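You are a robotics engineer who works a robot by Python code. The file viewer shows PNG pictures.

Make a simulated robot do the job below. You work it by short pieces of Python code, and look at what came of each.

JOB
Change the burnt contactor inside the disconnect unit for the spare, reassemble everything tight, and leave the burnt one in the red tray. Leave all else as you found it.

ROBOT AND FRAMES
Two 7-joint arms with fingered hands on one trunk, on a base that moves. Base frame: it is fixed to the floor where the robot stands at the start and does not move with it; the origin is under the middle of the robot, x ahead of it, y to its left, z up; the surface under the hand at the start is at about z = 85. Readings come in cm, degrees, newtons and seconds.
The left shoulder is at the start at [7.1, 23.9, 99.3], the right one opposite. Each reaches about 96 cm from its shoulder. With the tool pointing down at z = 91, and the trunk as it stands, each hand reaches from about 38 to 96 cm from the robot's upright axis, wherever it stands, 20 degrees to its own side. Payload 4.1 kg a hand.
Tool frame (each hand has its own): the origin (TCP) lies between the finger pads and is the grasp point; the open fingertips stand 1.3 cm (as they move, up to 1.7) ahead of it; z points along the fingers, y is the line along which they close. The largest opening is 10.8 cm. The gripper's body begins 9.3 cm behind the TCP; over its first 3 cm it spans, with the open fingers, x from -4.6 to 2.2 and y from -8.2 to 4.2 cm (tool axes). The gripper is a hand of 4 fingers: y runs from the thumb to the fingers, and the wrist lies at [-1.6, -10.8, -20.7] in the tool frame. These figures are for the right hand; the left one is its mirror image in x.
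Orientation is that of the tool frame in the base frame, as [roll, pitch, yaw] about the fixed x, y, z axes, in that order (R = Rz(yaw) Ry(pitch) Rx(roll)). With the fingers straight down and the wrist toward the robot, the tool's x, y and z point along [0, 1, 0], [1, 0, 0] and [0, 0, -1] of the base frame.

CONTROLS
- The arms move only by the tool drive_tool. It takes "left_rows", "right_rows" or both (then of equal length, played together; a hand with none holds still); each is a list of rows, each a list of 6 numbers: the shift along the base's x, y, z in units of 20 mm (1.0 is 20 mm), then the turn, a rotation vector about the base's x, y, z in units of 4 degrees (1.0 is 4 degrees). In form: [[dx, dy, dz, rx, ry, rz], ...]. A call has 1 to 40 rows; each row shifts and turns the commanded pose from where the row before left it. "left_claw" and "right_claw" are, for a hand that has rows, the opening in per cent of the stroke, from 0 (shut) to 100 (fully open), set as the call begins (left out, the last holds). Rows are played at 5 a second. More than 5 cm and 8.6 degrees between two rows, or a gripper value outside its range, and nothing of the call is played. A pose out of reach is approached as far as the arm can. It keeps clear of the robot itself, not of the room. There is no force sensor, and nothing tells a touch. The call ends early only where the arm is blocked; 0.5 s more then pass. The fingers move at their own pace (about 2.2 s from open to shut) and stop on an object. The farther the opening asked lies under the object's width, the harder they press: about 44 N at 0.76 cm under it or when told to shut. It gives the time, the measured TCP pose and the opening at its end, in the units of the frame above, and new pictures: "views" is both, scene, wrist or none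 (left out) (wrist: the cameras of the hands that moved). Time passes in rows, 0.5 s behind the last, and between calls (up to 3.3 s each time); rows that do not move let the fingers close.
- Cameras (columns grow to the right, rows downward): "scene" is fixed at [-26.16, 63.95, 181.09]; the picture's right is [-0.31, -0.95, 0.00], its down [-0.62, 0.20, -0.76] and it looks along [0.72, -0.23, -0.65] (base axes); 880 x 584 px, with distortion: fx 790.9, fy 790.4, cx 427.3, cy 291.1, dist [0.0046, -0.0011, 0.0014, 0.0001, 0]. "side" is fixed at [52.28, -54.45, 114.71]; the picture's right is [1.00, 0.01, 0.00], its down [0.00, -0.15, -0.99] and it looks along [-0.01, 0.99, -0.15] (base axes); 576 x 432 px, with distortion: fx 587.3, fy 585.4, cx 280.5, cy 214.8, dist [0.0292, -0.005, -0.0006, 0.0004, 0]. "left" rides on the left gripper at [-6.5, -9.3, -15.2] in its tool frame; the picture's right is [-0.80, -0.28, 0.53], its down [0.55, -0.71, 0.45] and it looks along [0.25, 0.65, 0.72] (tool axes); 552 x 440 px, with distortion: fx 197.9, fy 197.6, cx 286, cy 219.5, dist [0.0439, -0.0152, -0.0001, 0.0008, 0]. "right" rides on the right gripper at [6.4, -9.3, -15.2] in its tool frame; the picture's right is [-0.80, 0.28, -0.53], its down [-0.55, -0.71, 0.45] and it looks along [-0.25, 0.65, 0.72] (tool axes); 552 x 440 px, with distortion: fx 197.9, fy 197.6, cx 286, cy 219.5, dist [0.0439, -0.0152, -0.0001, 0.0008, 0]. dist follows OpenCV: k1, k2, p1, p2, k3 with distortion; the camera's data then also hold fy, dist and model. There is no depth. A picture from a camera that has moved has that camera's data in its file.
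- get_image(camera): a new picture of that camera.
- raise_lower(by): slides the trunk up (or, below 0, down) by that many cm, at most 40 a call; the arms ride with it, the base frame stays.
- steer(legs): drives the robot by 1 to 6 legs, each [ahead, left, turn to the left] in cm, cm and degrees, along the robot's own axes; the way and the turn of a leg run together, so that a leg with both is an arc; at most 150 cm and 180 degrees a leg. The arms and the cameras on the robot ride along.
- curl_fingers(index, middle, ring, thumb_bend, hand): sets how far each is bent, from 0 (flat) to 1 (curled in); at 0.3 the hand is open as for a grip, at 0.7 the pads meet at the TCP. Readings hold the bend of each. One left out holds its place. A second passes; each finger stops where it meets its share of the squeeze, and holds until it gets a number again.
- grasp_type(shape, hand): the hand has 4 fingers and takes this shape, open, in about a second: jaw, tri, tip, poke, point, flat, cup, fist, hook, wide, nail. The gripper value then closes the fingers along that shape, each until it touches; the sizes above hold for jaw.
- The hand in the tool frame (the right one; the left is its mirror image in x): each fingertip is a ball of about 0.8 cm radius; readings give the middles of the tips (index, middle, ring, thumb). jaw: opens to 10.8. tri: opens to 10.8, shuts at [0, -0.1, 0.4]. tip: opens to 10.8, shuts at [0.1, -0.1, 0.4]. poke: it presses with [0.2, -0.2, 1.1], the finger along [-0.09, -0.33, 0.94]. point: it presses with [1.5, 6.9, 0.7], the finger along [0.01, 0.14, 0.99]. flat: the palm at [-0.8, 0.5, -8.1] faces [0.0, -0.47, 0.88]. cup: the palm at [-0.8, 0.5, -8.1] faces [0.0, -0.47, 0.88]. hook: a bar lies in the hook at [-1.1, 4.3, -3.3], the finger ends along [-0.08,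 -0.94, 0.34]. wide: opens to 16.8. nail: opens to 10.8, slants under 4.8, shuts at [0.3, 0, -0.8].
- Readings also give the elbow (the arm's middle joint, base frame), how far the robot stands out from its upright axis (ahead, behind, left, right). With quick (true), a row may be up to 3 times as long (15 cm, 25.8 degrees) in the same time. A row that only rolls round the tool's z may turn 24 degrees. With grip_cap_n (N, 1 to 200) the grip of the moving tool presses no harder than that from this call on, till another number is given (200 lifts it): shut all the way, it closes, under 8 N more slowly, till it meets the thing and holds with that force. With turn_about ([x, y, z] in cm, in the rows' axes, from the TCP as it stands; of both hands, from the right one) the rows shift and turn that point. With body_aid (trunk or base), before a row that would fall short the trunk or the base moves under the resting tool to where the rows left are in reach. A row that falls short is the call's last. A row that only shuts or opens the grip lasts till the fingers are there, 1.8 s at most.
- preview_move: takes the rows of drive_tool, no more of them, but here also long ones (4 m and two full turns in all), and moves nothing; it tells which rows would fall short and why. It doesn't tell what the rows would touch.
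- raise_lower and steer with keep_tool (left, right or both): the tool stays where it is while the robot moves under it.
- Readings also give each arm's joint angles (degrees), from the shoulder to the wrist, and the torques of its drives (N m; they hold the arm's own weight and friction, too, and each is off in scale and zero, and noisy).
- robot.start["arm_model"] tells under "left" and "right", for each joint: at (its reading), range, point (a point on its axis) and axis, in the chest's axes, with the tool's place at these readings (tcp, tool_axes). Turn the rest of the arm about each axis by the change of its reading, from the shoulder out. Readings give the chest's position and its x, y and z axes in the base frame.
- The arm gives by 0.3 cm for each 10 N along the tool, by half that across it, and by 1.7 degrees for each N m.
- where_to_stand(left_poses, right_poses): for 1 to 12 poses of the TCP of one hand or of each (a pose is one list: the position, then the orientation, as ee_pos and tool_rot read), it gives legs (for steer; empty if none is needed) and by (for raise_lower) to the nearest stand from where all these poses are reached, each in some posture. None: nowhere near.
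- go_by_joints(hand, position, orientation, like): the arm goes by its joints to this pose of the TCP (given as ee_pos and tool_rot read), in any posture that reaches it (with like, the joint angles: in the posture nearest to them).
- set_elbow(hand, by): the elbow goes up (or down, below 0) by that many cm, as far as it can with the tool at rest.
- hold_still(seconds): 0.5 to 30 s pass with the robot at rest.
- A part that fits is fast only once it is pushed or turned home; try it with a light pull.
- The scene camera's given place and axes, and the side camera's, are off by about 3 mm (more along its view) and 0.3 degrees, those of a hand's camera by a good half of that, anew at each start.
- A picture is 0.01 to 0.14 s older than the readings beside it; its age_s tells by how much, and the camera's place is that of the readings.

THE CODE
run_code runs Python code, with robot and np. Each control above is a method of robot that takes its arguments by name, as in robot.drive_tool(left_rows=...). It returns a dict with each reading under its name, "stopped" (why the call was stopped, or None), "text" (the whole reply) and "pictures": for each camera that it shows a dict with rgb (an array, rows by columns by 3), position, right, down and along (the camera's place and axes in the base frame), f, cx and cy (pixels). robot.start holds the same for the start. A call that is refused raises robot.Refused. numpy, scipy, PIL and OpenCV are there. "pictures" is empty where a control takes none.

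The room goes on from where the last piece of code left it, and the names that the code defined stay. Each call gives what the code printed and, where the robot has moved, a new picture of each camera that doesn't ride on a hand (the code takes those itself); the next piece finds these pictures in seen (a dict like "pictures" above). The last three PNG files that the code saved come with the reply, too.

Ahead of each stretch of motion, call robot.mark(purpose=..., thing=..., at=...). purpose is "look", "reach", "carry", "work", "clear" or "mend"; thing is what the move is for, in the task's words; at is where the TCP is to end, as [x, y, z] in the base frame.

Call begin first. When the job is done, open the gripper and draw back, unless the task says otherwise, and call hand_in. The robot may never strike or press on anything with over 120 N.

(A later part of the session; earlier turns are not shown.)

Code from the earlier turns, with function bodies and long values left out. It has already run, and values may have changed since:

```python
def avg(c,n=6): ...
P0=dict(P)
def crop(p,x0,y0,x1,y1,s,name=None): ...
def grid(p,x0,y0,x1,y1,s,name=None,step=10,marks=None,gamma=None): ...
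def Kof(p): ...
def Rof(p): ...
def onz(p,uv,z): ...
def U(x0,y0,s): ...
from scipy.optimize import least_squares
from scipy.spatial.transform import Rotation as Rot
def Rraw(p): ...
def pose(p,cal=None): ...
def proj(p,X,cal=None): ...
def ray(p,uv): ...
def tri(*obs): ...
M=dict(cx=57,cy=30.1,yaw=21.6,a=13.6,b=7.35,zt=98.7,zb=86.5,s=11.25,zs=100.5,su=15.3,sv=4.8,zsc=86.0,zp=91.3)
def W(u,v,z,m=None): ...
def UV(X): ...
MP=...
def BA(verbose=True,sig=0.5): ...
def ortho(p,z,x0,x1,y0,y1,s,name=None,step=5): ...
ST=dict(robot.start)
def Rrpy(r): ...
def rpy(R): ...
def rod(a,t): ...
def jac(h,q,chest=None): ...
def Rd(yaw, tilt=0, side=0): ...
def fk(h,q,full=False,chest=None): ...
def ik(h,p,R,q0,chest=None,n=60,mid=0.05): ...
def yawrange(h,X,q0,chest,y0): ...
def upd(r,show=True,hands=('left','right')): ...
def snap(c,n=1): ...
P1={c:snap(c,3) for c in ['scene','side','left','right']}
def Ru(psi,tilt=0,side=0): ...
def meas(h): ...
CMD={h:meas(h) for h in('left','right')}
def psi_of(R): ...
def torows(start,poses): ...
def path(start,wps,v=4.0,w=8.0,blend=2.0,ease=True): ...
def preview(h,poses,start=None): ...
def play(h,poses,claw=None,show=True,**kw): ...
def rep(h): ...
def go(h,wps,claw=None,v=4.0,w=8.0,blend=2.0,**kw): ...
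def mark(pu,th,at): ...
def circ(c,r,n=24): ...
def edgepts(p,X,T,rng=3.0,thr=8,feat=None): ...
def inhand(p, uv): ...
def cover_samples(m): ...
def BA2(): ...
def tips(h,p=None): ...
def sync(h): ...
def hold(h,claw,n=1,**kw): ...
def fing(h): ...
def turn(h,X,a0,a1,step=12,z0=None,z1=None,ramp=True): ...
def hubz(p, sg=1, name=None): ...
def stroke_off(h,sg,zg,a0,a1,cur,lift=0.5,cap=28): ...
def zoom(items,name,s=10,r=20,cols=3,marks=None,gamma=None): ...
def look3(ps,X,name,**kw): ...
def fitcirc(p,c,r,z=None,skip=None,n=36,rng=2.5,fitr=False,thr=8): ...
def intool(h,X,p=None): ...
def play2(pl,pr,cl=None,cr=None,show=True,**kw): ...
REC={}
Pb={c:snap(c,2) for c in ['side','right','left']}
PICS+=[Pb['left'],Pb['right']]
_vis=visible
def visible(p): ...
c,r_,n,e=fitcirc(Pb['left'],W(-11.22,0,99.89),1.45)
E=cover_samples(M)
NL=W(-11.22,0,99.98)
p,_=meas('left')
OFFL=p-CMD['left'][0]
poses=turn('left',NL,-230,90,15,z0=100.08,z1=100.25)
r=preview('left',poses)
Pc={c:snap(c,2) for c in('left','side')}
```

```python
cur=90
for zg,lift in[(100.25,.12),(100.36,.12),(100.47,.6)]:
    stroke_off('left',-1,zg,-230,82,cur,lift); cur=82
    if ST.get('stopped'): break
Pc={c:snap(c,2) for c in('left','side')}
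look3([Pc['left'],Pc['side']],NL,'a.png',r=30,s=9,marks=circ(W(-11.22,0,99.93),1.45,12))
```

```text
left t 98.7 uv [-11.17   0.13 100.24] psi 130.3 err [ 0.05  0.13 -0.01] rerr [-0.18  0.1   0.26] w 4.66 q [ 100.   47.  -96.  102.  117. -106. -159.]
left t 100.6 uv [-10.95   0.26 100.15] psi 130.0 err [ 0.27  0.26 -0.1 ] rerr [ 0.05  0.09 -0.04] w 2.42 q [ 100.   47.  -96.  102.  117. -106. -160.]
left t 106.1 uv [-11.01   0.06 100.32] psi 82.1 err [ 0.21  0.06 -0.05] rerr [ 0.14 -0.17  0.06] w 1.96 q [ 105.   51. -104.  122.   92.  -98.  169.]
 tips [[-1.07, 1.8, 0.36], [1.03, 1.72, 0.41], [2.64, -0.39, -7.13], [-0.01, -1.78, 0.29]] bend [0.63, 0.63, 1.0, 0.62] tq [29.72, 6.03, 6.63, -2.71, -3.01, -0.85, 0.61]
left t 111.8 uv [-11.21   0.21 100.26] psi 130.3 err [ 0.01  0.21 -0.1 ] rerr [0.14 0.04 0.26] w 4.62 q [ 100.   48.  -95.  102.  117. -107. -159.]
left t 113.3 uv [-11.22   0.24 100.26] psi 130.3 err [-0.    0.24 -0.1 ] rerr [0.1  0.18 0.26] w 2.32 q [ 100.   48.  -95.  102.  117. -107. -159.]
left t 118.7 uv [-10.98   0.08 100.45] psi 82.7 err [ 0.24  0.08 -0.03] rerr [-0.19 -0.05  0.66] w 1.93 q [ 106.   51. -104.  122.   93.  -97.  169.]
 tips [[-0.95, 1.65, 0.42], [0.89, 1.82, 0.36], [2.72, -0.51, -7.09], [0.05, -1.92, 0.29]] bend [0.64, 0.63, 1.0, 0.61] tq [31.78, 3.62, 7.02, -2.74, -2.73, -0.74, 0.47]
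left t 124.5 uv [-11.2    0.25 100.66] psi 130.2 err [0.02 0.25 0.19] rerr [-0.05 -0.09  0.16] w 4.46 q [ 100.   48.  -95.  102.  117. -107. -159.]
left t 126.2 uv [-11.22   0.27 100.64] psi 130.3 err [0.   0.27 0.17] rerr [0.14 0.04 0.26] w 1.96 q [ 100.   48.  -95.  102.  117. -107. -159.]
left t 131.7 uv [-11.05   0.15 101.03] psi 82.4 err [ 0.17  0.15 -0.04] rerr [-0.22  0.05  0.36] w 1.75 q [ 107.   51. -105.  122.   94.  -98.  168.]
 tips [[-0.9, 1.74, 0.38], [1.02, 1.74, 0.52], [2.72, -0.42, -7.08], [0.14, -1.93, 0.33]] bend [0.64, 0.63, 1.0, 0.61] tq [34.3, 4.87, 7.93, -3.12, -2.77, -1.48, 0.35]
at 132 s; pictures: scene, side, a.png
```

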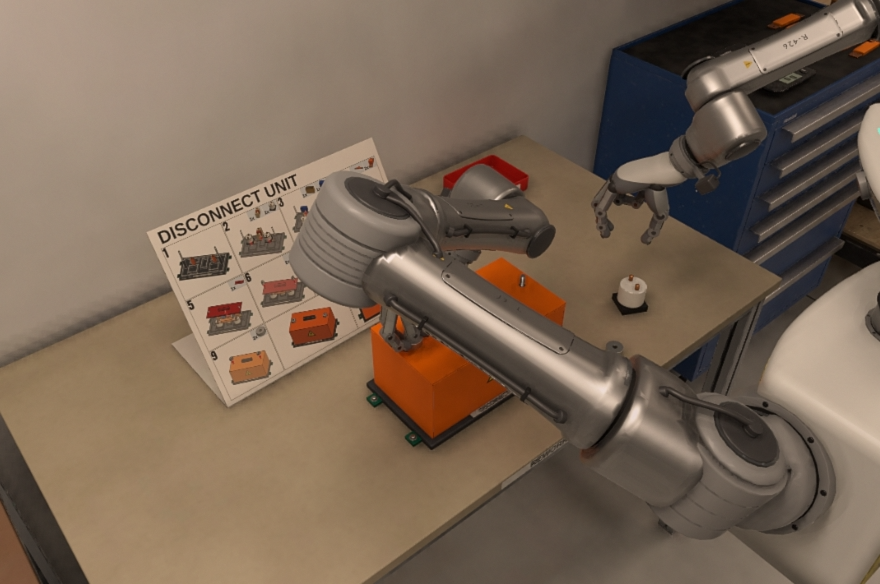

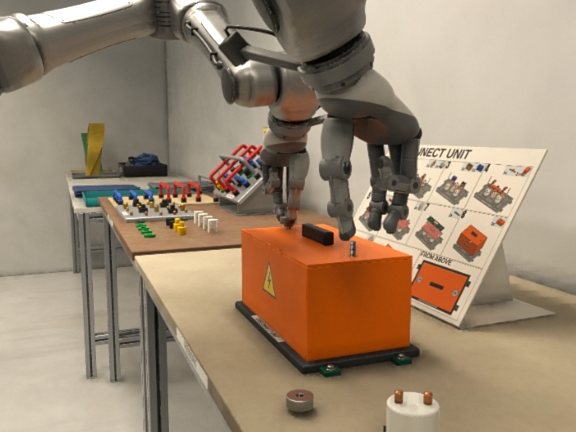

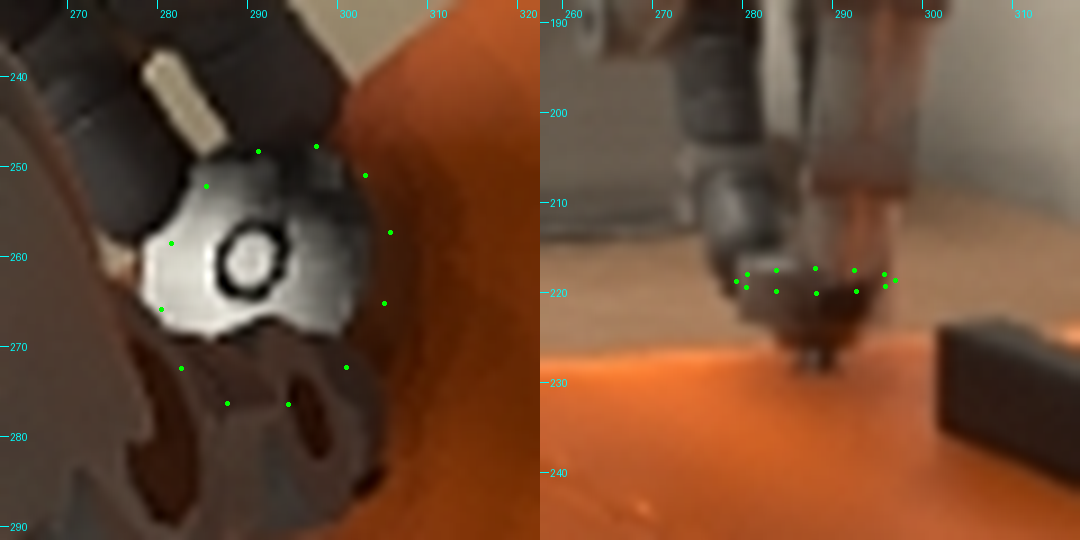

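```python
X=W(-11.22,0,100.4)
play('left',[(W(-11.22,0,100.7),Ru(82))]*3,claw=42); sync('left')
play('left',[(X,Ru(82-8))]+turn('left',X,74,-160,22))
hold('left',0,grip_cap_n=28)
play('left',turn('left',X,-160,82,15,z0=100.4,z1=101.1)); fing('left')
Pc={c:snap(c,2) for c in('left','side')}
look3([Pc['left'],Pc['side']],NL,'a.png',r=30,s=9,marks=circ(W(-11.22,0,99.93),1.45,12))
```

```text
left t 132.8 uv [-11.17   0.21 100.79] psi 82.3 err [0.05 0.21 0.09] rerr [0.05 0.22 0.26] w 4.0 q [ 107.   51. -105.  121.   93.  -98.  168.]
left t 136.2 uv [-11.17   0.14 100.3 ] psi -160.0 err [ 0.05  0.14 -0.1 ] rerr [-0.14  0.01 -0.04] w 4.6 q [  90.   56.  -83.   91.  136.  -94. -108.]
left t 137.7 uv [-11.18   0.17 100.29] psi -159.8 err [ 0.04  0.17 -0.11] rerr [0.36 0.05 0.16] w 2.2 q [  90.   56.  -83.   91.  136.  -94. -107.]
left t 141.8 uv [-11.17   0.04 101.18] psi 82.6 err [0.05 0.04 0.08] rerr [ 0.17 -0.27  0.56] w 1.96 q [ 105.   52. -102.  122.   92. -100.  169.]
 tips [[-0.83, 1.65, 0.35], [1.04, 1.63, 0.41], [2.69, -0.45, -7.11], [0.12, -1.92, 0.17]] bend [0.64, 0.65, 1.0, 0.59] tq [29.34, 3.85, 6.41, -1.81, -1.49, -0.86, 0.19]
at 142 s; pictures: scene, side, a.png
```

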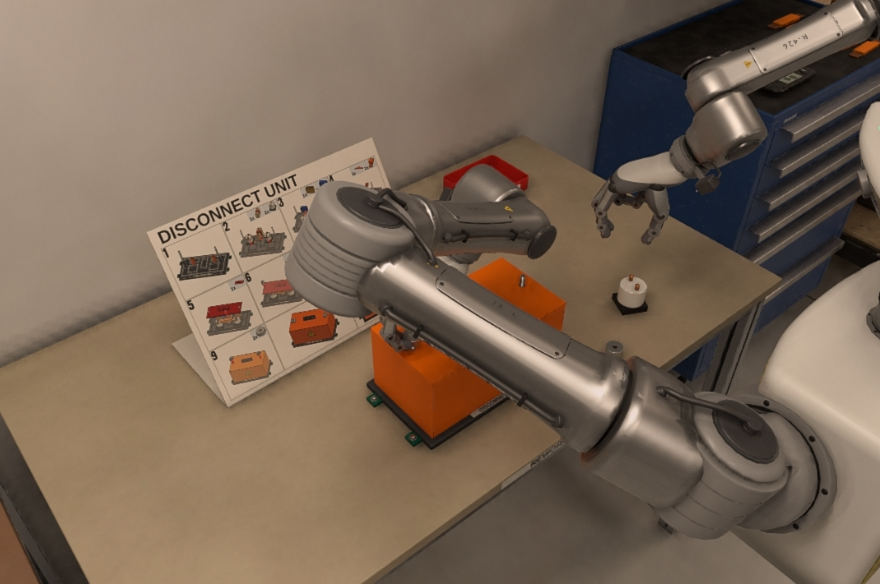

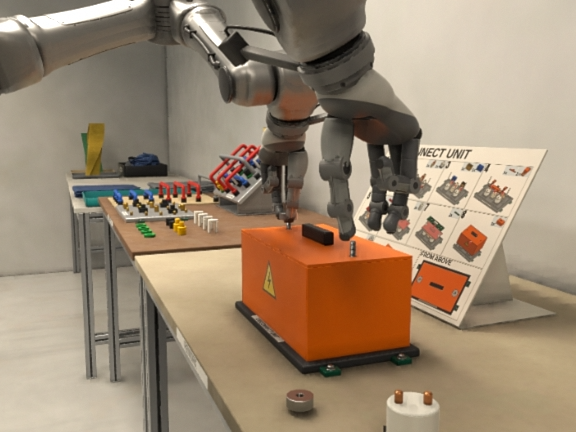

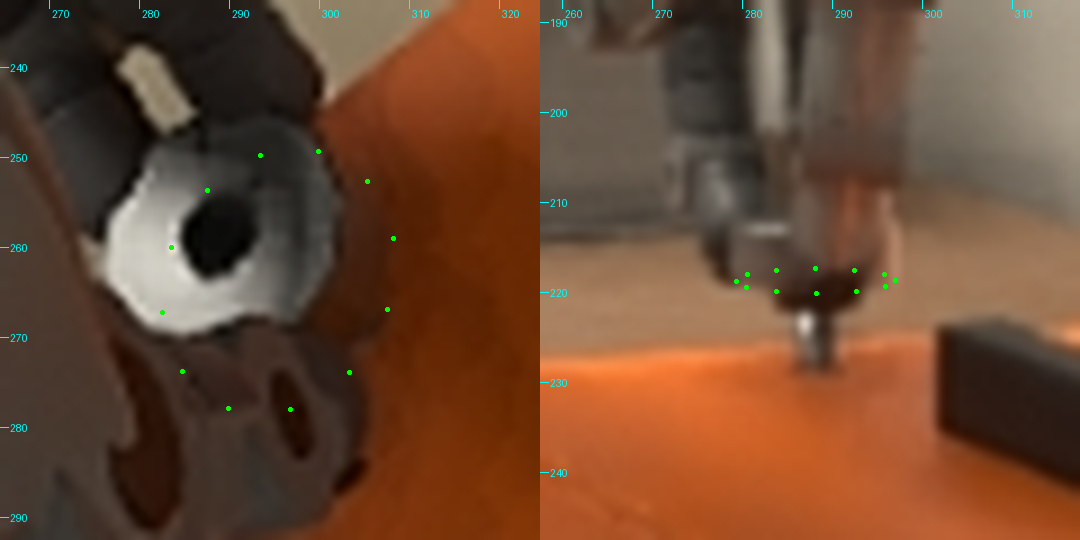

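```python
REC['nutL_on']=(meas('left'),Pc['left'])
sync('left'); nutLpos=W(-22,-11,86.7)
mark('carry','left thumb nut',nutLpos)
p,R=CMD['left']
poses=path(CMD['left'],[(p+[0,0,4.5],R,1.2),(W(-22,-9,104),Ru(30)),(nutLpos+[0,0,4],Ru(0)),(nutLpos+[0,0,0.8],Ru(0),1.5)],blend=1.5)
r=preview('left',poses)
if 'every row' in r['text']:
    play('left',poses); sync('left')
    go('left',[(nutLpos,Ru(0))],v=0.5,blend=0); fing('left')
def box(u0,u1,v0,v1,z0,z1): return np.array([W(u,v,z) for u in(u0,u1) for v in(v0,v1) for z in(z0,z1)])
hb=box(-3.5,3.5,-.7,.7,98.33,100.1)
look3([P1['side'],P1['scene'],P1['right'],Pb['right'],P0['left']],W(0,0,99.5),'a.png',r=36,s=6,marks=hb)
Pd={c:snap(c,2) for c in('left','scene')}
look3([Pd['left'],Pd['scene']],nutLpos,'b.png',r=30,s=9,marks=circ(W(-22,-11,86.55),1.45,12))
```

```text
left hand would fall short: row 9, 10, 11, 12, 13, 14, 15 (row 9: joint 4 at its end (1 is at the shoulder); short by 0.8 cm and 3.0 degrees; another posture of the arm reaches the last pose; with body_aid the robot looks for a place from which the rows are in reach)
left fingertips at the last pose, as now bent (base frame): [[40.6, 46.5, 87.0], [39.9, 48.3, 87.0], [37.4, 49.1, 94.6], [36.9, 46.2, 87.3]]
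at 142 s; pictures: scene, side, a.png, b.png
```

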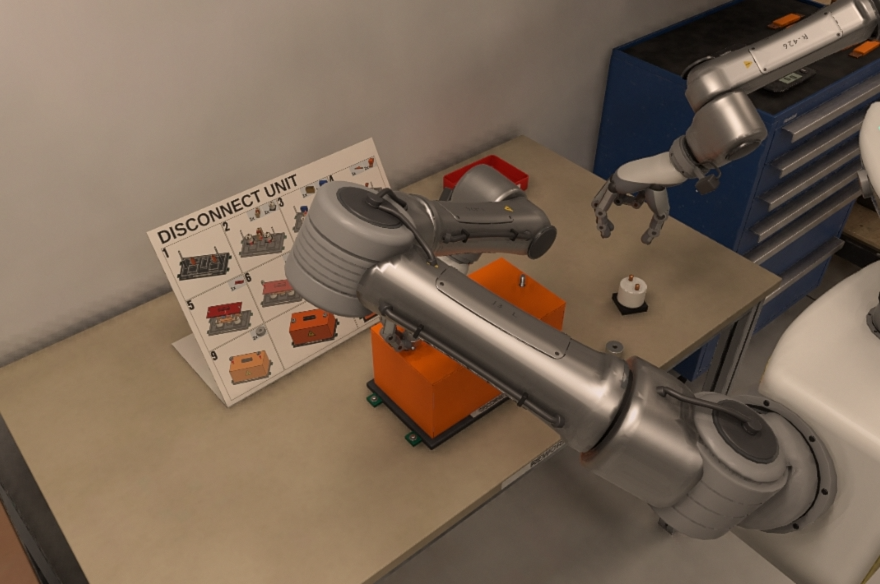

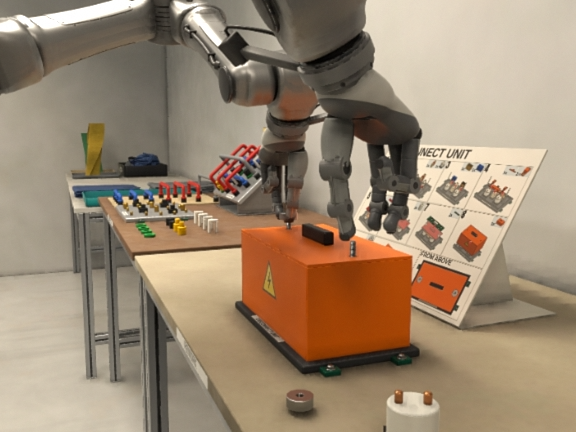

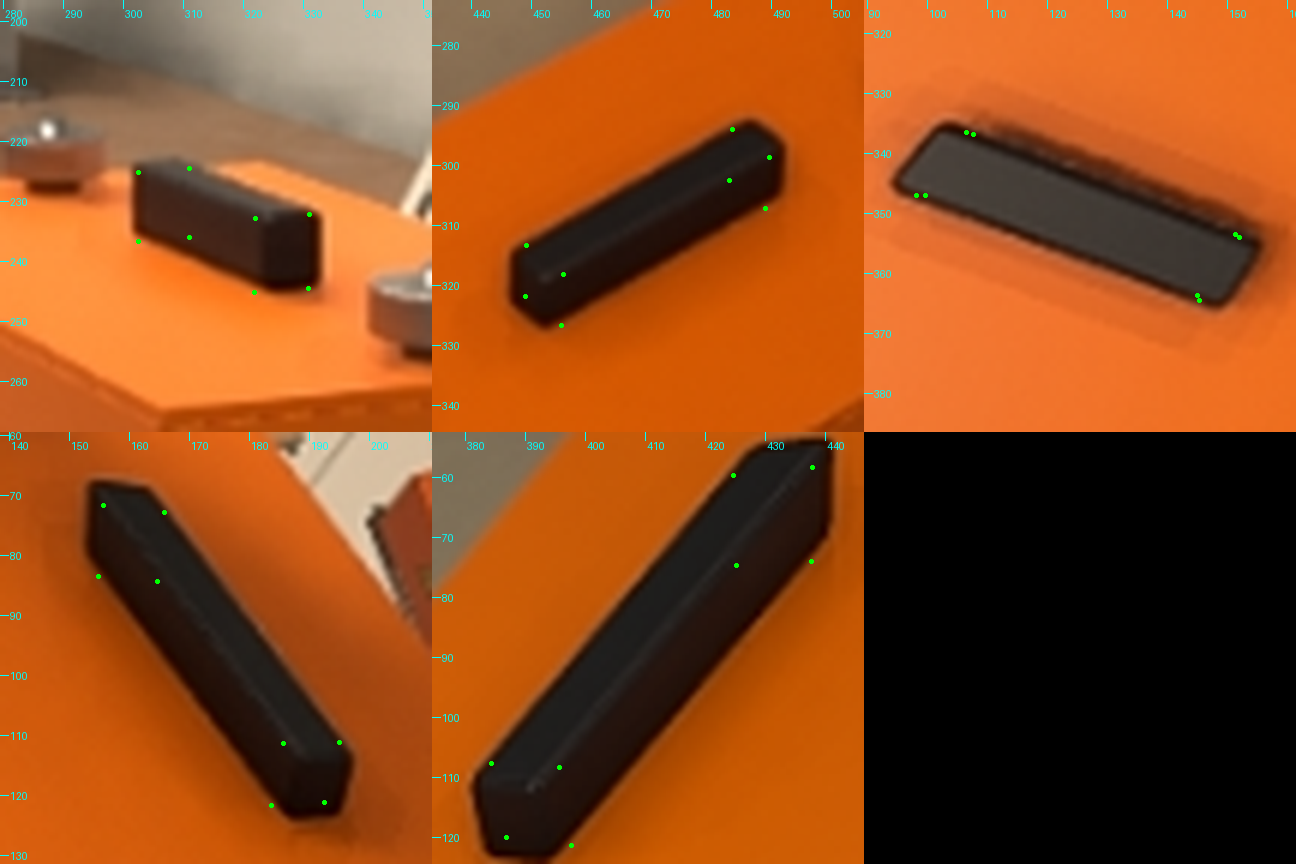

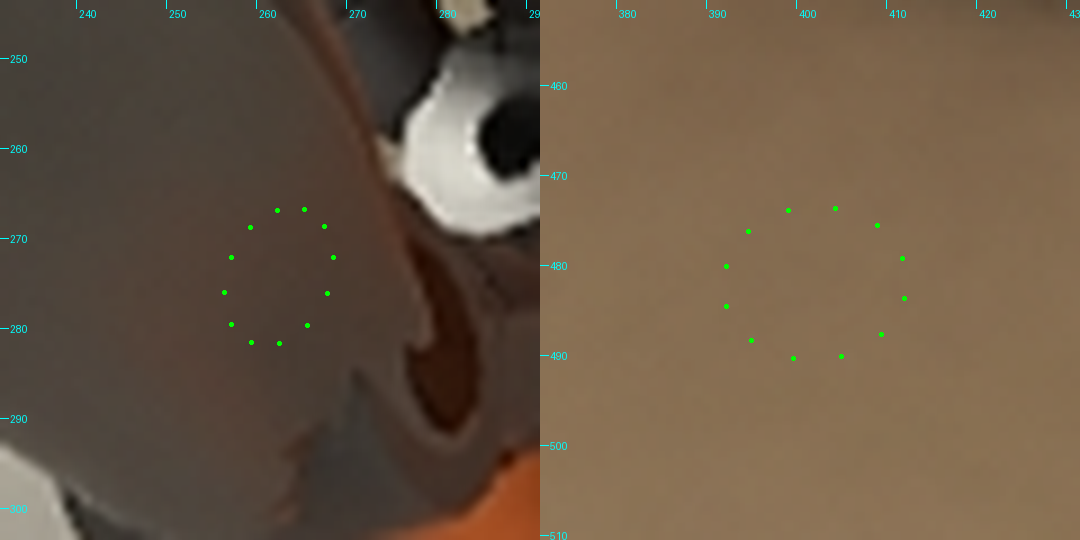

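```python
nutLpos=W(-22.5,7,86.7)
mark('carry','left thumb nut',nutLpos)
p,R=CMD['left']
poses=path(CMD['left'],[(p+[0,0,4.5],R,1.2),(W(-22.5,6,104),Ru(30)),(nutLpos+[0,0,4],Ru(5)),(nutLpos+[0,0,0.8],Ru(5),1.5)],blend=1.5)
r=preview('left',poses)
if 'every row' in r['text']:
    play('left',poses); sync('left')
    go('left',[(nutLpos,Ru(5))],v=0.5,blend=0); fing('left')
Pd={c:snap(c,2) for c in('left','scene')}
look3([Pd['left'],Pd['scene']],nutLpos,'b.png',r=30,s=9,marks=circ(W(-22.5,7,86.55),1.45,12))
```

```text
every row is in reach
left fingertips at the last pose, as now bent (base frame): [[57.2, 53.6, 87.0], [56.3, 55.3, 87.0], [53.8, 56.0, 94.5], [53.6, 53.0, 87.2]]
left t 146.7 uv [-22.49   6.92  87.37] psi 4.7 err [ 0.01 -0.08 -0.13] rerr [-0.09  0.4  -0.34] w 1.89 q [  82.   74. -113.  117.   31.  -46.  100.]
left t 147.6 uv [-22.65   7.07  86.78] psi 4.7 err [-0.15  0.07  0.08] rerr [ 0.13 -0.27 -0.34] w 1.86 q [  81.   73. -113.  116.   29.  -46.  101.]
 tips [[-0.91, 1.56, 0.47], [0.92, 1.62, 0.4], [2.69, -0.45, -7.11], [0.1, -2.04, 0.26]] bend [0.64, 0.65, 1.0, 0.59] tq [26.03, 5.91, 7.22, -0.04, -1.55, -0.13, 0.27]
at 148 s; pictures: scene, side, b.png
```

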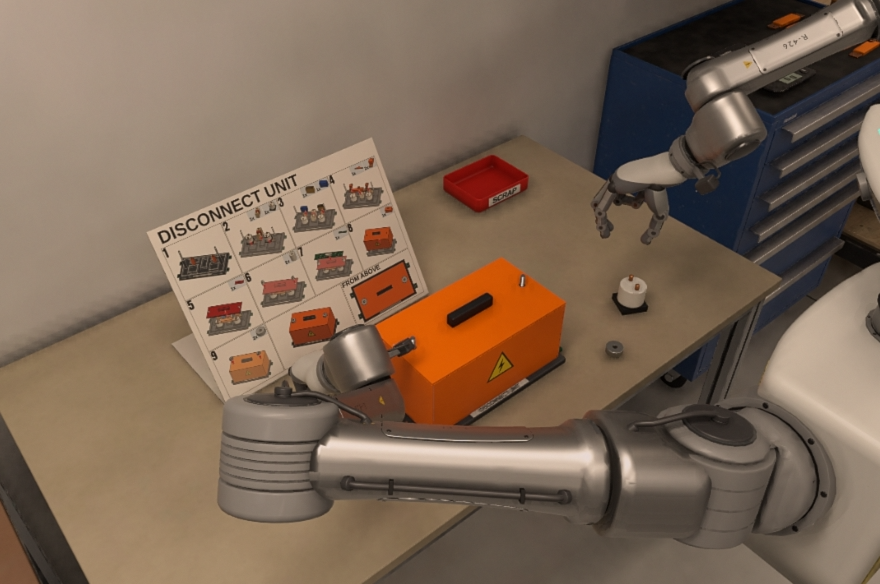

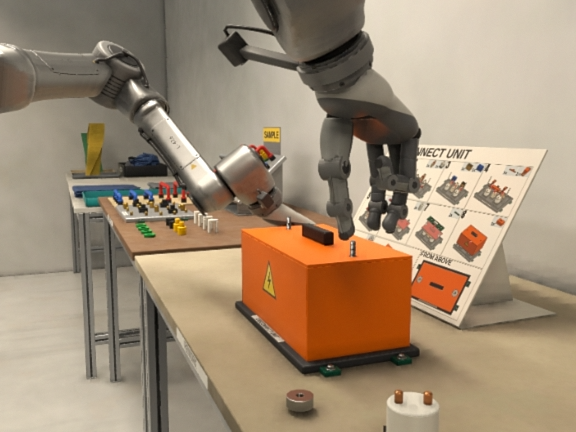

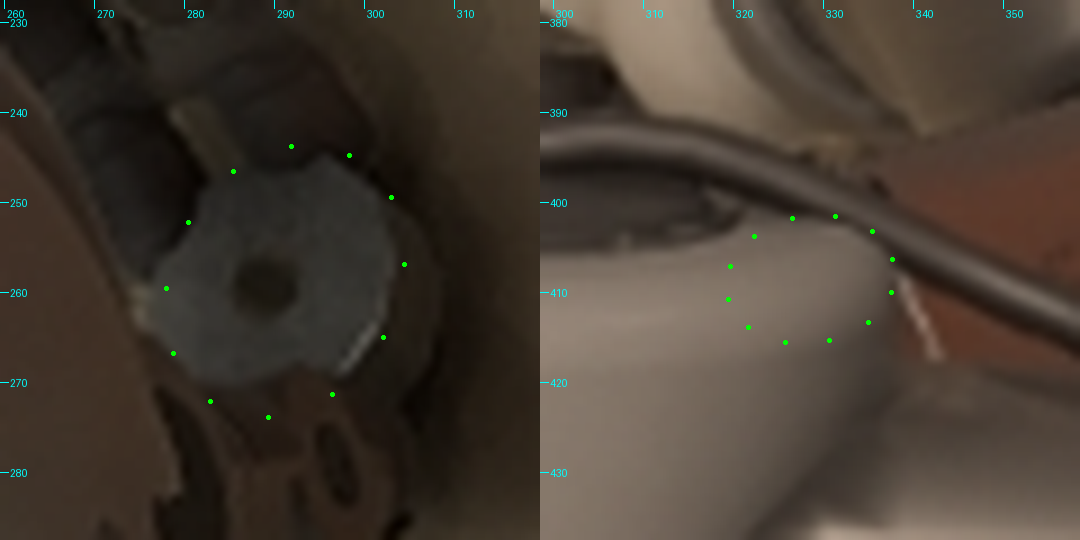

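```python
mark('clear','left thumb nut',nutLpos+[0,0,15])
hold('left',40,show=False)
REC['nutL_tab']=(meas('left'),snap('left',2)); sync('left')
HC=W(0,0,99.8)
mark('reach','cover handle',HC)
p,R=CMD['left']
poses=path(CMD['left'],[(p+[0,0,4],R,2),(W(-21,5,105),Ru(3)),(W(-2,0,105.5),Ru(0)),(HC+[0,0,2.5],Ru(0),2)],blend=1.5)
r=preview('left',poses)
if 'every row' in r['text']:
    play('left',poses); sync('left')
    go('left',[(HC,Ru(0))],v=1.2,blend=0); fing('left')
Pd={c:snap(c,2) for c in('left','side','right')}
hb=box(-4,4,-.7,.7,98.33,100.3)
look3([Pd['left'],Pd['side'],Pd['right']],HC,'b.png',r=40,s=6,marks=np.vstack([hb,tips('left')]))
```

```text
every row is in reach
left fingertips at the last pose, as now bent (base frame): [[60.0, 30.3, 101.7], [59.4, 32.1, 101.8], [55.3, 32.3, 108.3], [54.1, 29.2, 102.0]]
left t 152.7 uv [ -0.07   0.02 102.31] psi 0.4 err [-0.07  0.02  0.01] rerr [0.06 0.13 0.36] w 4.28 q [ 106.   57. -106.  135.   54.  -69.  112.]
left t 153.8 uv [ 0.02 -0.13 99.85] psi -0.1 err [ 0.02 -0.13  0.05] rerr [ 0.09  0.04 -0.14] w 4.28 q [ 102.   56. -107.  135.   49.  -69.  113.]
 tips [[-0.91, 2.85, 0.43], [0.99, 3.04, 0.36], [2.69, -0.8, -5.98], [0.19, -3.02, 0.27]] bend [0.54, 0.54, 0.95, 0.54] tq [26.04, 4.04, 6.67, -1.01, -1.71, -0.17, 0.26]
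at 154 s; pictures: scene, side, b.png
```

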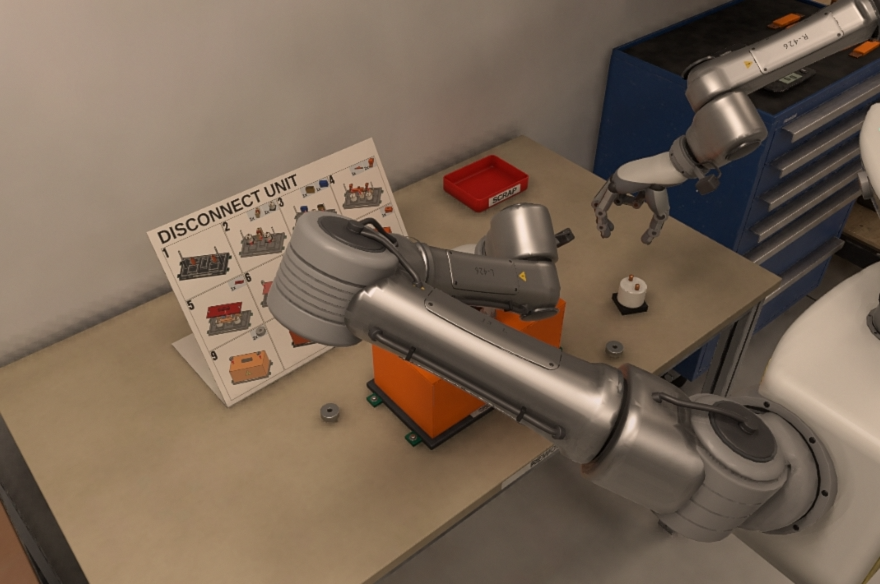

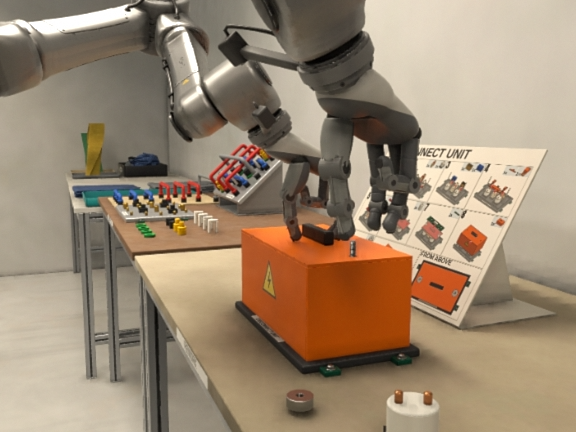

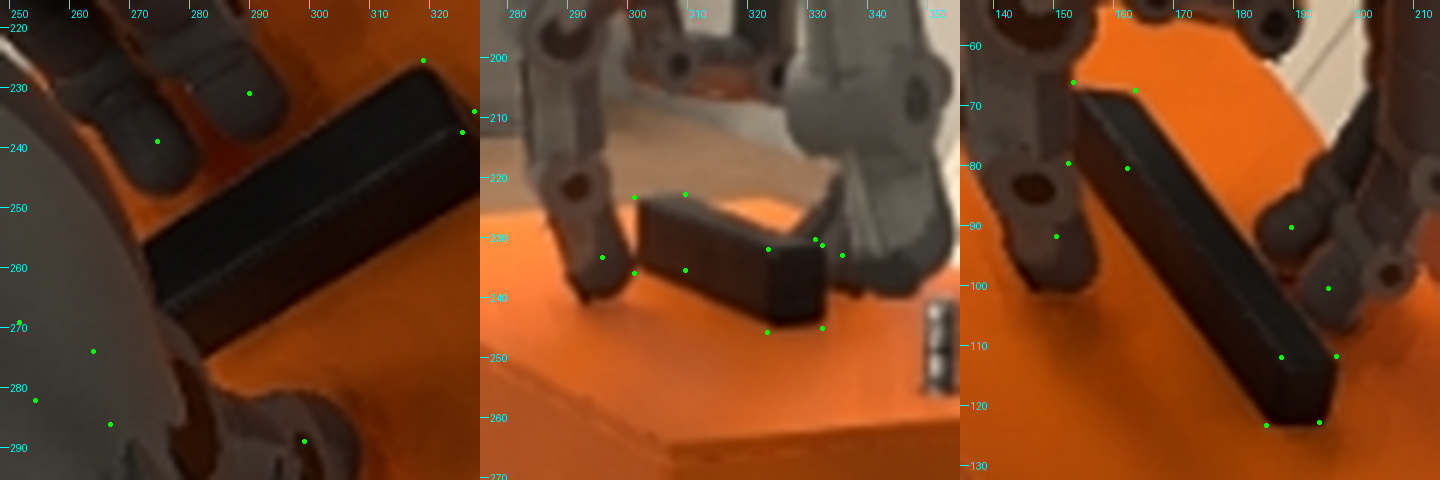

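```python
hold('left',0,grip_cap_n=200); fing('left')
REC['cover_on']=(meas('left'),{c:snap(c,2) for c in('left','side','right')})
mark('carry','cover',W(-42,1,98.8))
p,R=CMD['left']
go('left',[(p+[0,0,3],R)],v=0.8,blend=1); fing('left')
Pe={c:snap(c,2) for c in('left','side','right')}
grid(Pe['right'],0,0,300,280,3.5,'a.png',20)
grid(Pe['left'],150,100,552,440,2.5,'b.png',20)
```

```text
left t 154.5 uv [ 0.05 -0.11 99.87] psi -0.1 err [ 0.05 -0.11  0.07] rerr [ 0.09  0.04 -0.14] w 2.9 q [ 102.   56. -107.  135.   49.  -69.  113.]
 tips [[-0.89, 2.12, 0.44], [0.99, 2.22, 0.4], [2.69, -0.8, -5.98], [0.07, -2.34, 0.3]] bend [0.59, 0.59, 0.95, 0.59] tq [25.96, 3.82, 6.31, -0.84, -1.22, -0.26, 0.28]
left t 157.3 uv [  0.15  -0.01 102.62] psi -0.2 err [ 0.15 -0.01 -0.18] rerr [-0.02 -0.22 -0.24] w 0.76 q [ 106.   57. -106.  135.   53.  -68.  111.]
 tips [[-0.95, 1.38, 0.5], [0.93, 1.35, 0.39], [2.67, -0.45, -7.12], [-0.07, -1.17, 0.19]] bend [0.66, 0.66, 1.0, 0.66] tq [28.32, 4.23, 8.06, -1.0, -2.33, -0.38, 0.4]
at 157 s; pictures: scene, side, a.png, b.png
```

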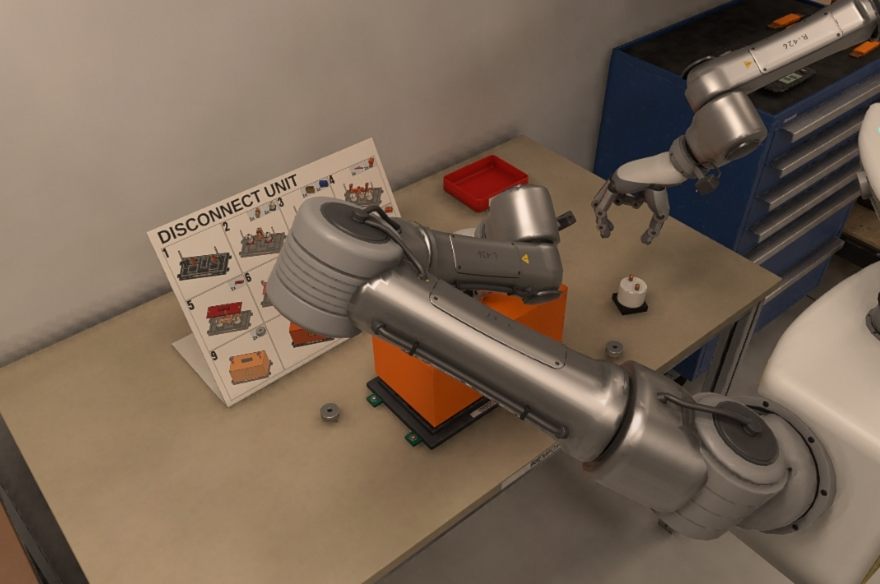

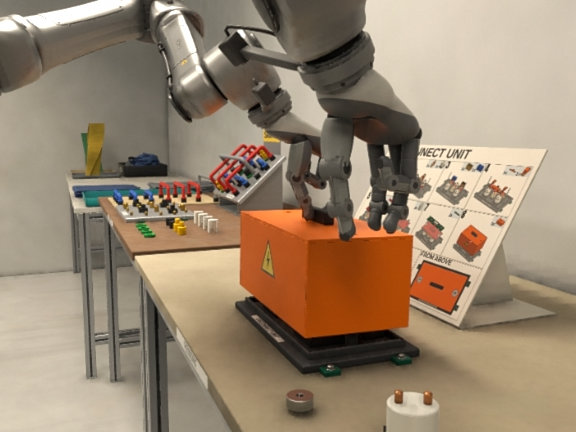

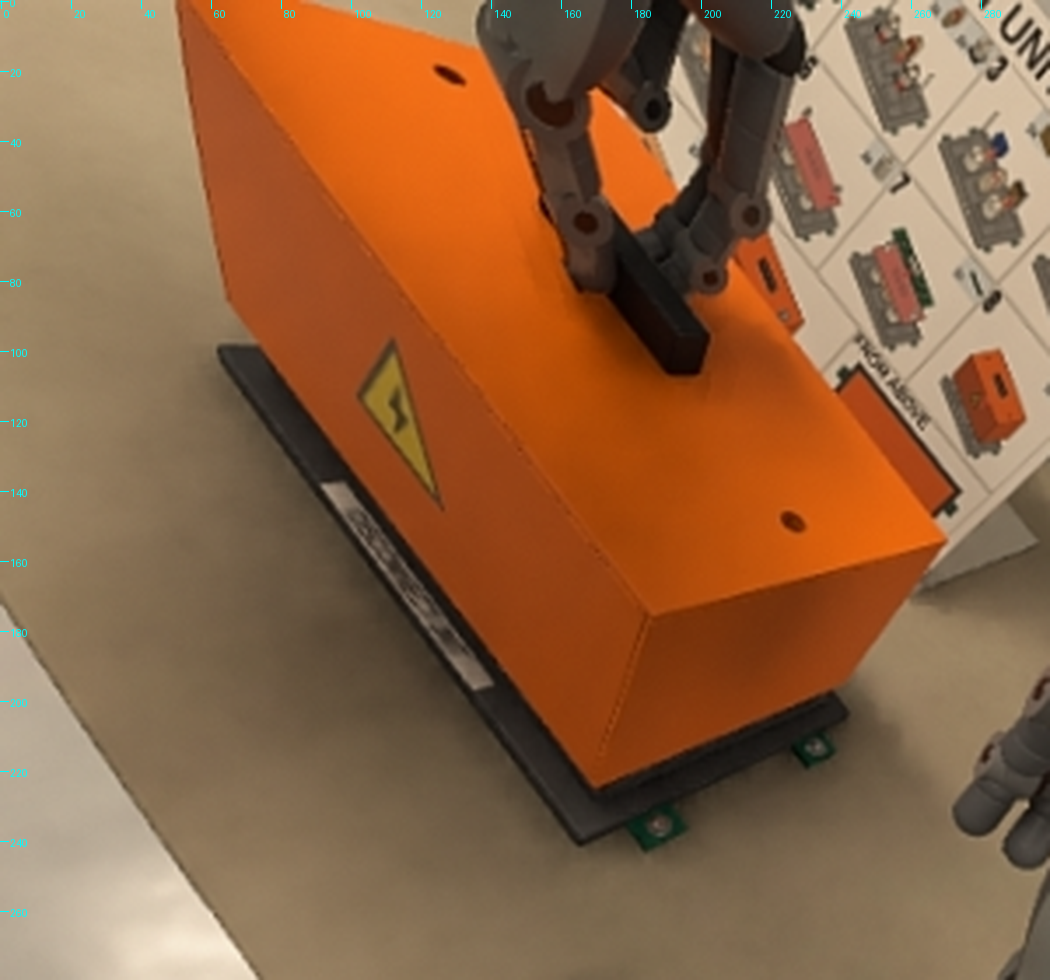

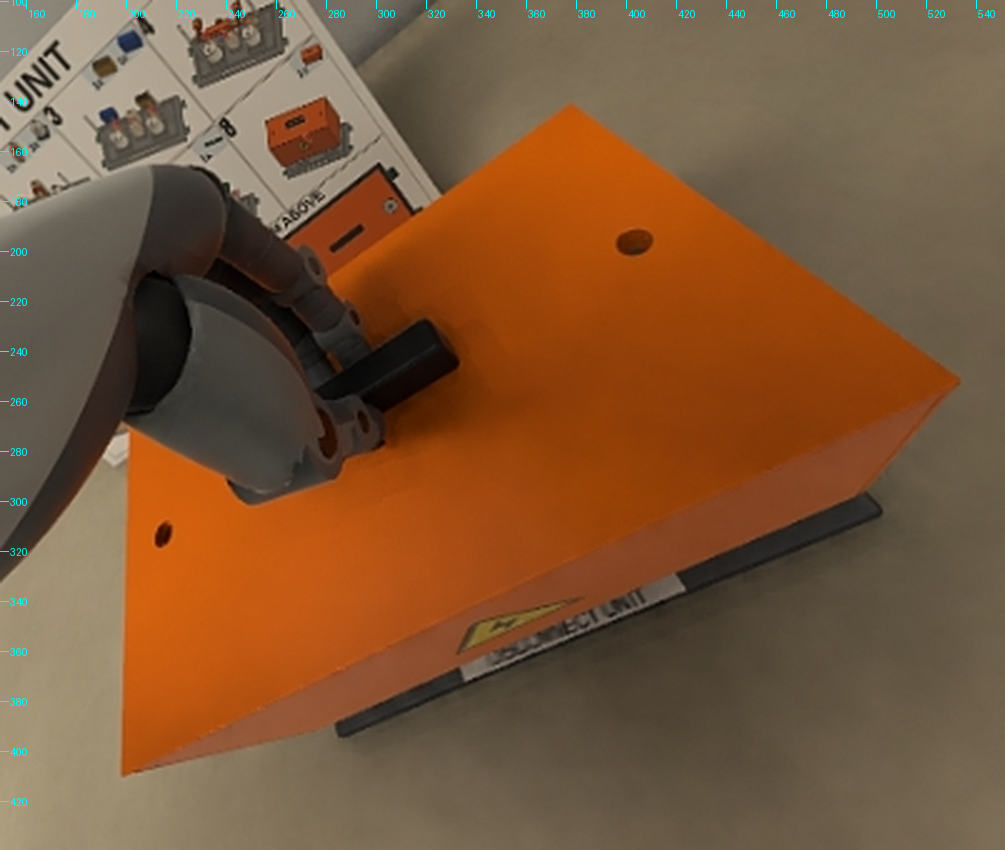

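```python
p,R=CMD['left']
CP=W(-42,1,98.8)
poses=path(CMD['left'],[(p+[0,0,14.5],R,2.0),(W(-20,2,118),Ru(0),3.5),(W(-42,1,116),Ru(0),3.5),(CP+[0,0,1.5],Ru(0),2.5)],blend=2.5)
r=preview('left',poses)
up=path(CMD['left'],[(p+[0,0,14.5],R,2.0)],blend=2)
if 'every row' in r['text']:
    play('left',up); fing('left')
Pf={c:snap(c,2) for c in('left','side','right')}
grid(Pf['right'],0,0,300,280,3.5,'a.png',20)
grid(Pf['side'],220,80,440,390,3.5,'b.png',20)
```

```text
every row is in reach
left fingertips at the last pose, as now bent (base frame): [[44.4, 69.2, 99.9], [43.7, 70.9, 99.9], [41.3, 71.9, 107.4], [41.7, 69.0, 100.1]]
left t 159.8 uv [  0.1   -0.11 117.39] psi -0.1 err [ 0.1  -0.11  0.09] rerr [-0.09 -0.04 -0.14] w 0.81 q [122.  63. -98. 131.  79. -70.  97.]
 tips [[-0.95, 1.38, 0.5], [0.93, 1.35, 0.39], [2.67, -0.45, -7.12], [-0.07, -1.17, 0.19]] bend [0.66, 0.66, 1.0, 0.66] tq [26.11, 2.13, 7.73, -4.3, -2.83, -0.18, 0.37]
at 160 s; pictures: scene, side, a.png, b.png
```

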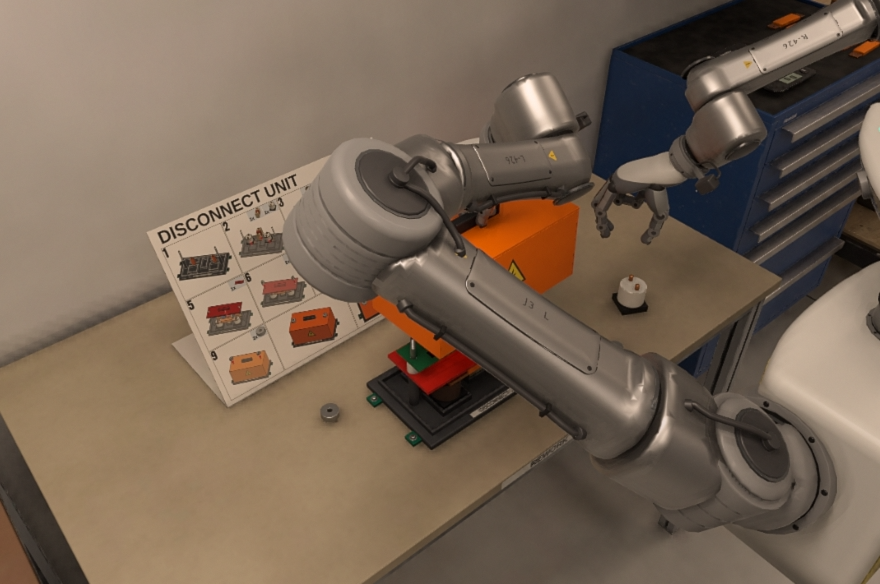

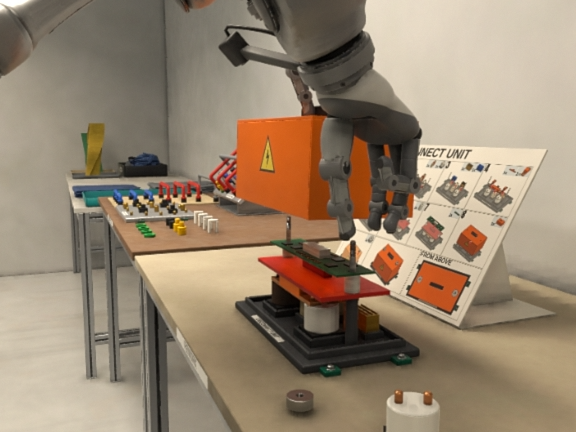

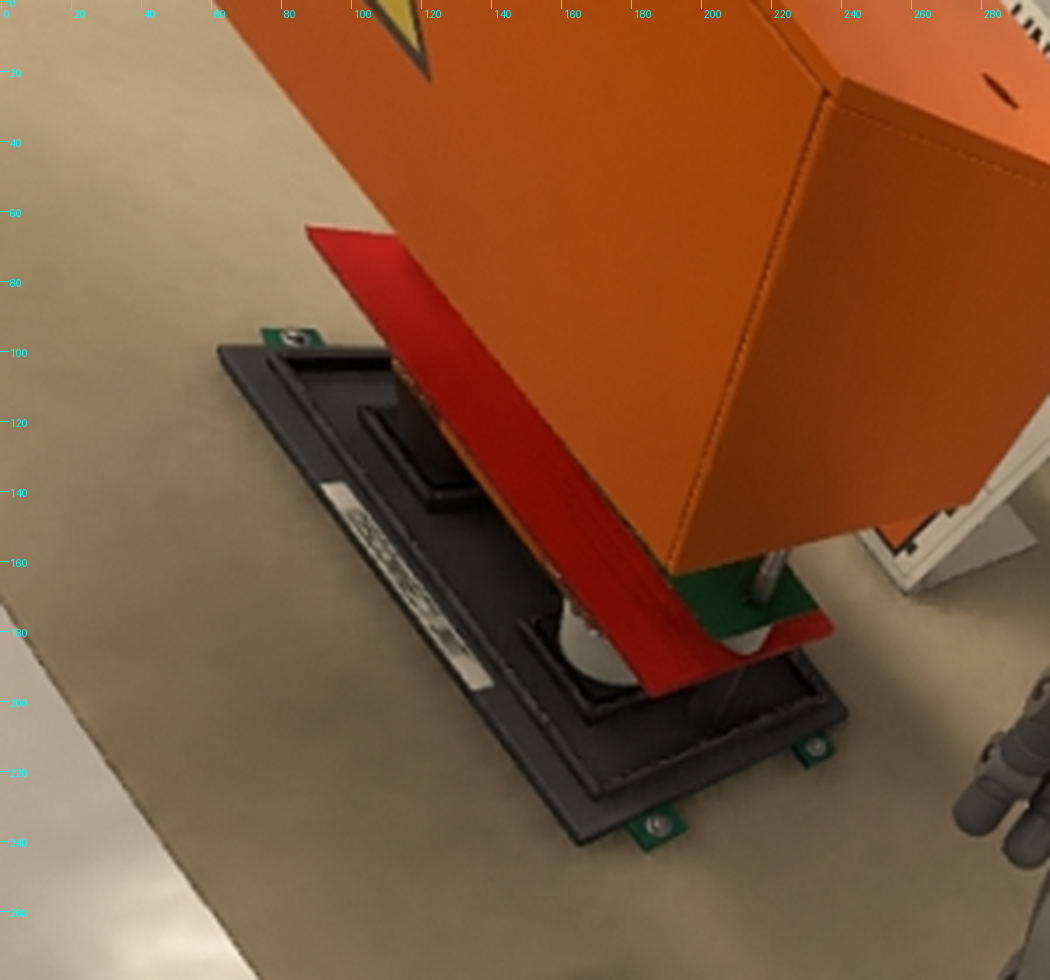

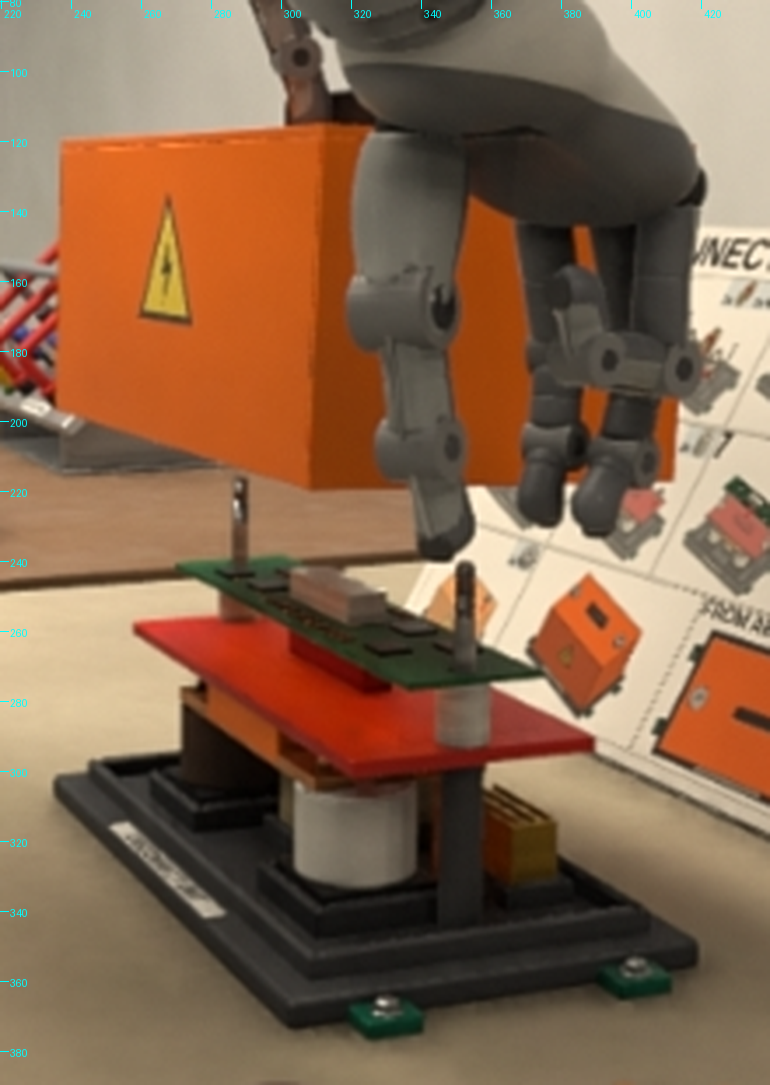

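```python
CP=W(-42,1,99.0)
poses=path(CMD['left'],[(W(-20,2,118),Ru(0),3.5),(W(-42,1,116),Ru(0),3.5),(CP+[0,0,1.0],Ru(0),2.5)],blend=2.5)
play('left',poses); fing('left')
Pg={c:snap(c,2) for c in('left','scene','side','right')}
def cover_edges(T):
    # cover model in its own frame (origin: middle of the top face), moved by T=(p,R); R columns u,v,z
    a,b,hh=M['a'],M['b'],12.2; C=[(-a,-b),(a,-b),(a,b),(-a,b)]; t=np.linspace(.06,.94,14)[:,None]; E={}
    for i in range(4):
        j=(i+1)%4
        for nm,A,B in[('t%d'%i,np.r_[C[i],0],np.r_[C[j],0]),('v%d'%i,np.r_[C[i],0],np.r_[C[i],-hh]),('b%d'%i,np.r_[C[i],-hh],np.r_[C[j],-hh])]:
            E[nm]=(A+t*(B-A),np.tile((B-A)/np.linalg.norm(B-A),(14,1)))
    return E
def RU(): t=np.radians(M['yaw']); return np.array([[np.sin(t),np.cos(t),0],[-np.cos(t),np.sin(t),0],[0,0,1]])
def fitmodel(pics,model,x0,prior=(2,2,2,10,10,10),rngs=(5,3,2),thr=10,skip=inhand,verbose=True):
    """model(p,cam_in_obj)->(X,T) samples in object frame; x = u,v,z, rotvec(deg) in unit axes"""
    x=np.array(x0,float); xp=x.copy(); B=RU()
    def TT(x): return W(*x[:3]),B@Rot.from_rotvec(np.radians(x[3:])).as_matrix()
    for rng in rngs:
        o_,R=TT(x); obs=[]
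        for p in pics:
            X,T=model(p,(pose(p)[0]-o_)@R)
            ob=[o for o in edgepts(p,o_+X@R.T,T@R.T,rng,thr) if not(skip and skip(p,o[1]))]
            if ob: obs.append((p,X[[o[0] for o in ob]],np.array([o[1] for o in ob]),np.array([o[2] for o in ob])))
        def res(x):
            o_,R=TT(x); return np.concatenate([((proj(p,o_+X@R.T)-U_)*N_).sum(1)/.4 for p,X,U_,N_ in obs]+[(x-xp)/np.array(prior)])
        o=least_squares(res,x,loss='cauchy',f_scale=rng/1.5); x=o.x
    if verbose:
        i=0;s=''
        for p,X,_,_ in obs: s+=' %s n%d med%.2f'%(p['cam'],len(X),np.median(np.abs(o.fun[i:i+len(X)]))*.4); i+=len(X)
        print('fit',x,s)
    return x
def place(x,X): return W(*x[:3])+np.array(X)@(RU()@Rot.from_rotvec(np.radians(x[3:])).as_matrix()).T
CE=cover_edges(None)
def covermodel(p,c):
    f=[c[1]<-M['b'],c[0]>M['a'],c[1]>M['b'],c[0]<-M['a']]
    ks=[('t%d'%i) for i in range(4) if c[2]>0 or f[i]]+['v%d'%i for i in range(4) if f[i]!=f[i-1]]+['b%d'%i for i in range(4) if f[i]]
    return np.vstack([CE[k][0] for k in ks]),np.vstack([CE[k][1] for k in ks])
t=UV(meas('left')[0])
x=fitmodel([Pg['left'],Pg['scene']],covermodel,[t[0],t[1],t[2]-1.7,0,0,0])
grid(Pg['left'],150,100,552,440,2.5,'b.png',20,marks=proj(Pg['left'],place(x,np.vstack([e[0] for e in CE.values()]))))
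```

```text
left t 165.3 uv [-41.91   0.94 100.07] psi -0.1 err [ 0.09 -0.06  0.07] rerr [-0.09 -0.04 -0.14] w 0.75 q [  97.  103. -116.  119.   66.  -34.   50.]
 tips [[-1.05, 1.28, 0.35], [0.93, 1.35, 0.39], [2.67, -0.45, -7.12], [-0.01, -1.19, 0.29]] bend [0.66, 0.66, 1.0, 0.66] tq [19.74, 0.22, 9.59, -2.46, -1.71, 0.54, 0.21]
fit [-41.87   0.86  98.59  -2.32  -0.78  -0.27]  left n71 med0.16 scene n78 med0.27
at 165 s; pictures: scene, side, b.png
```

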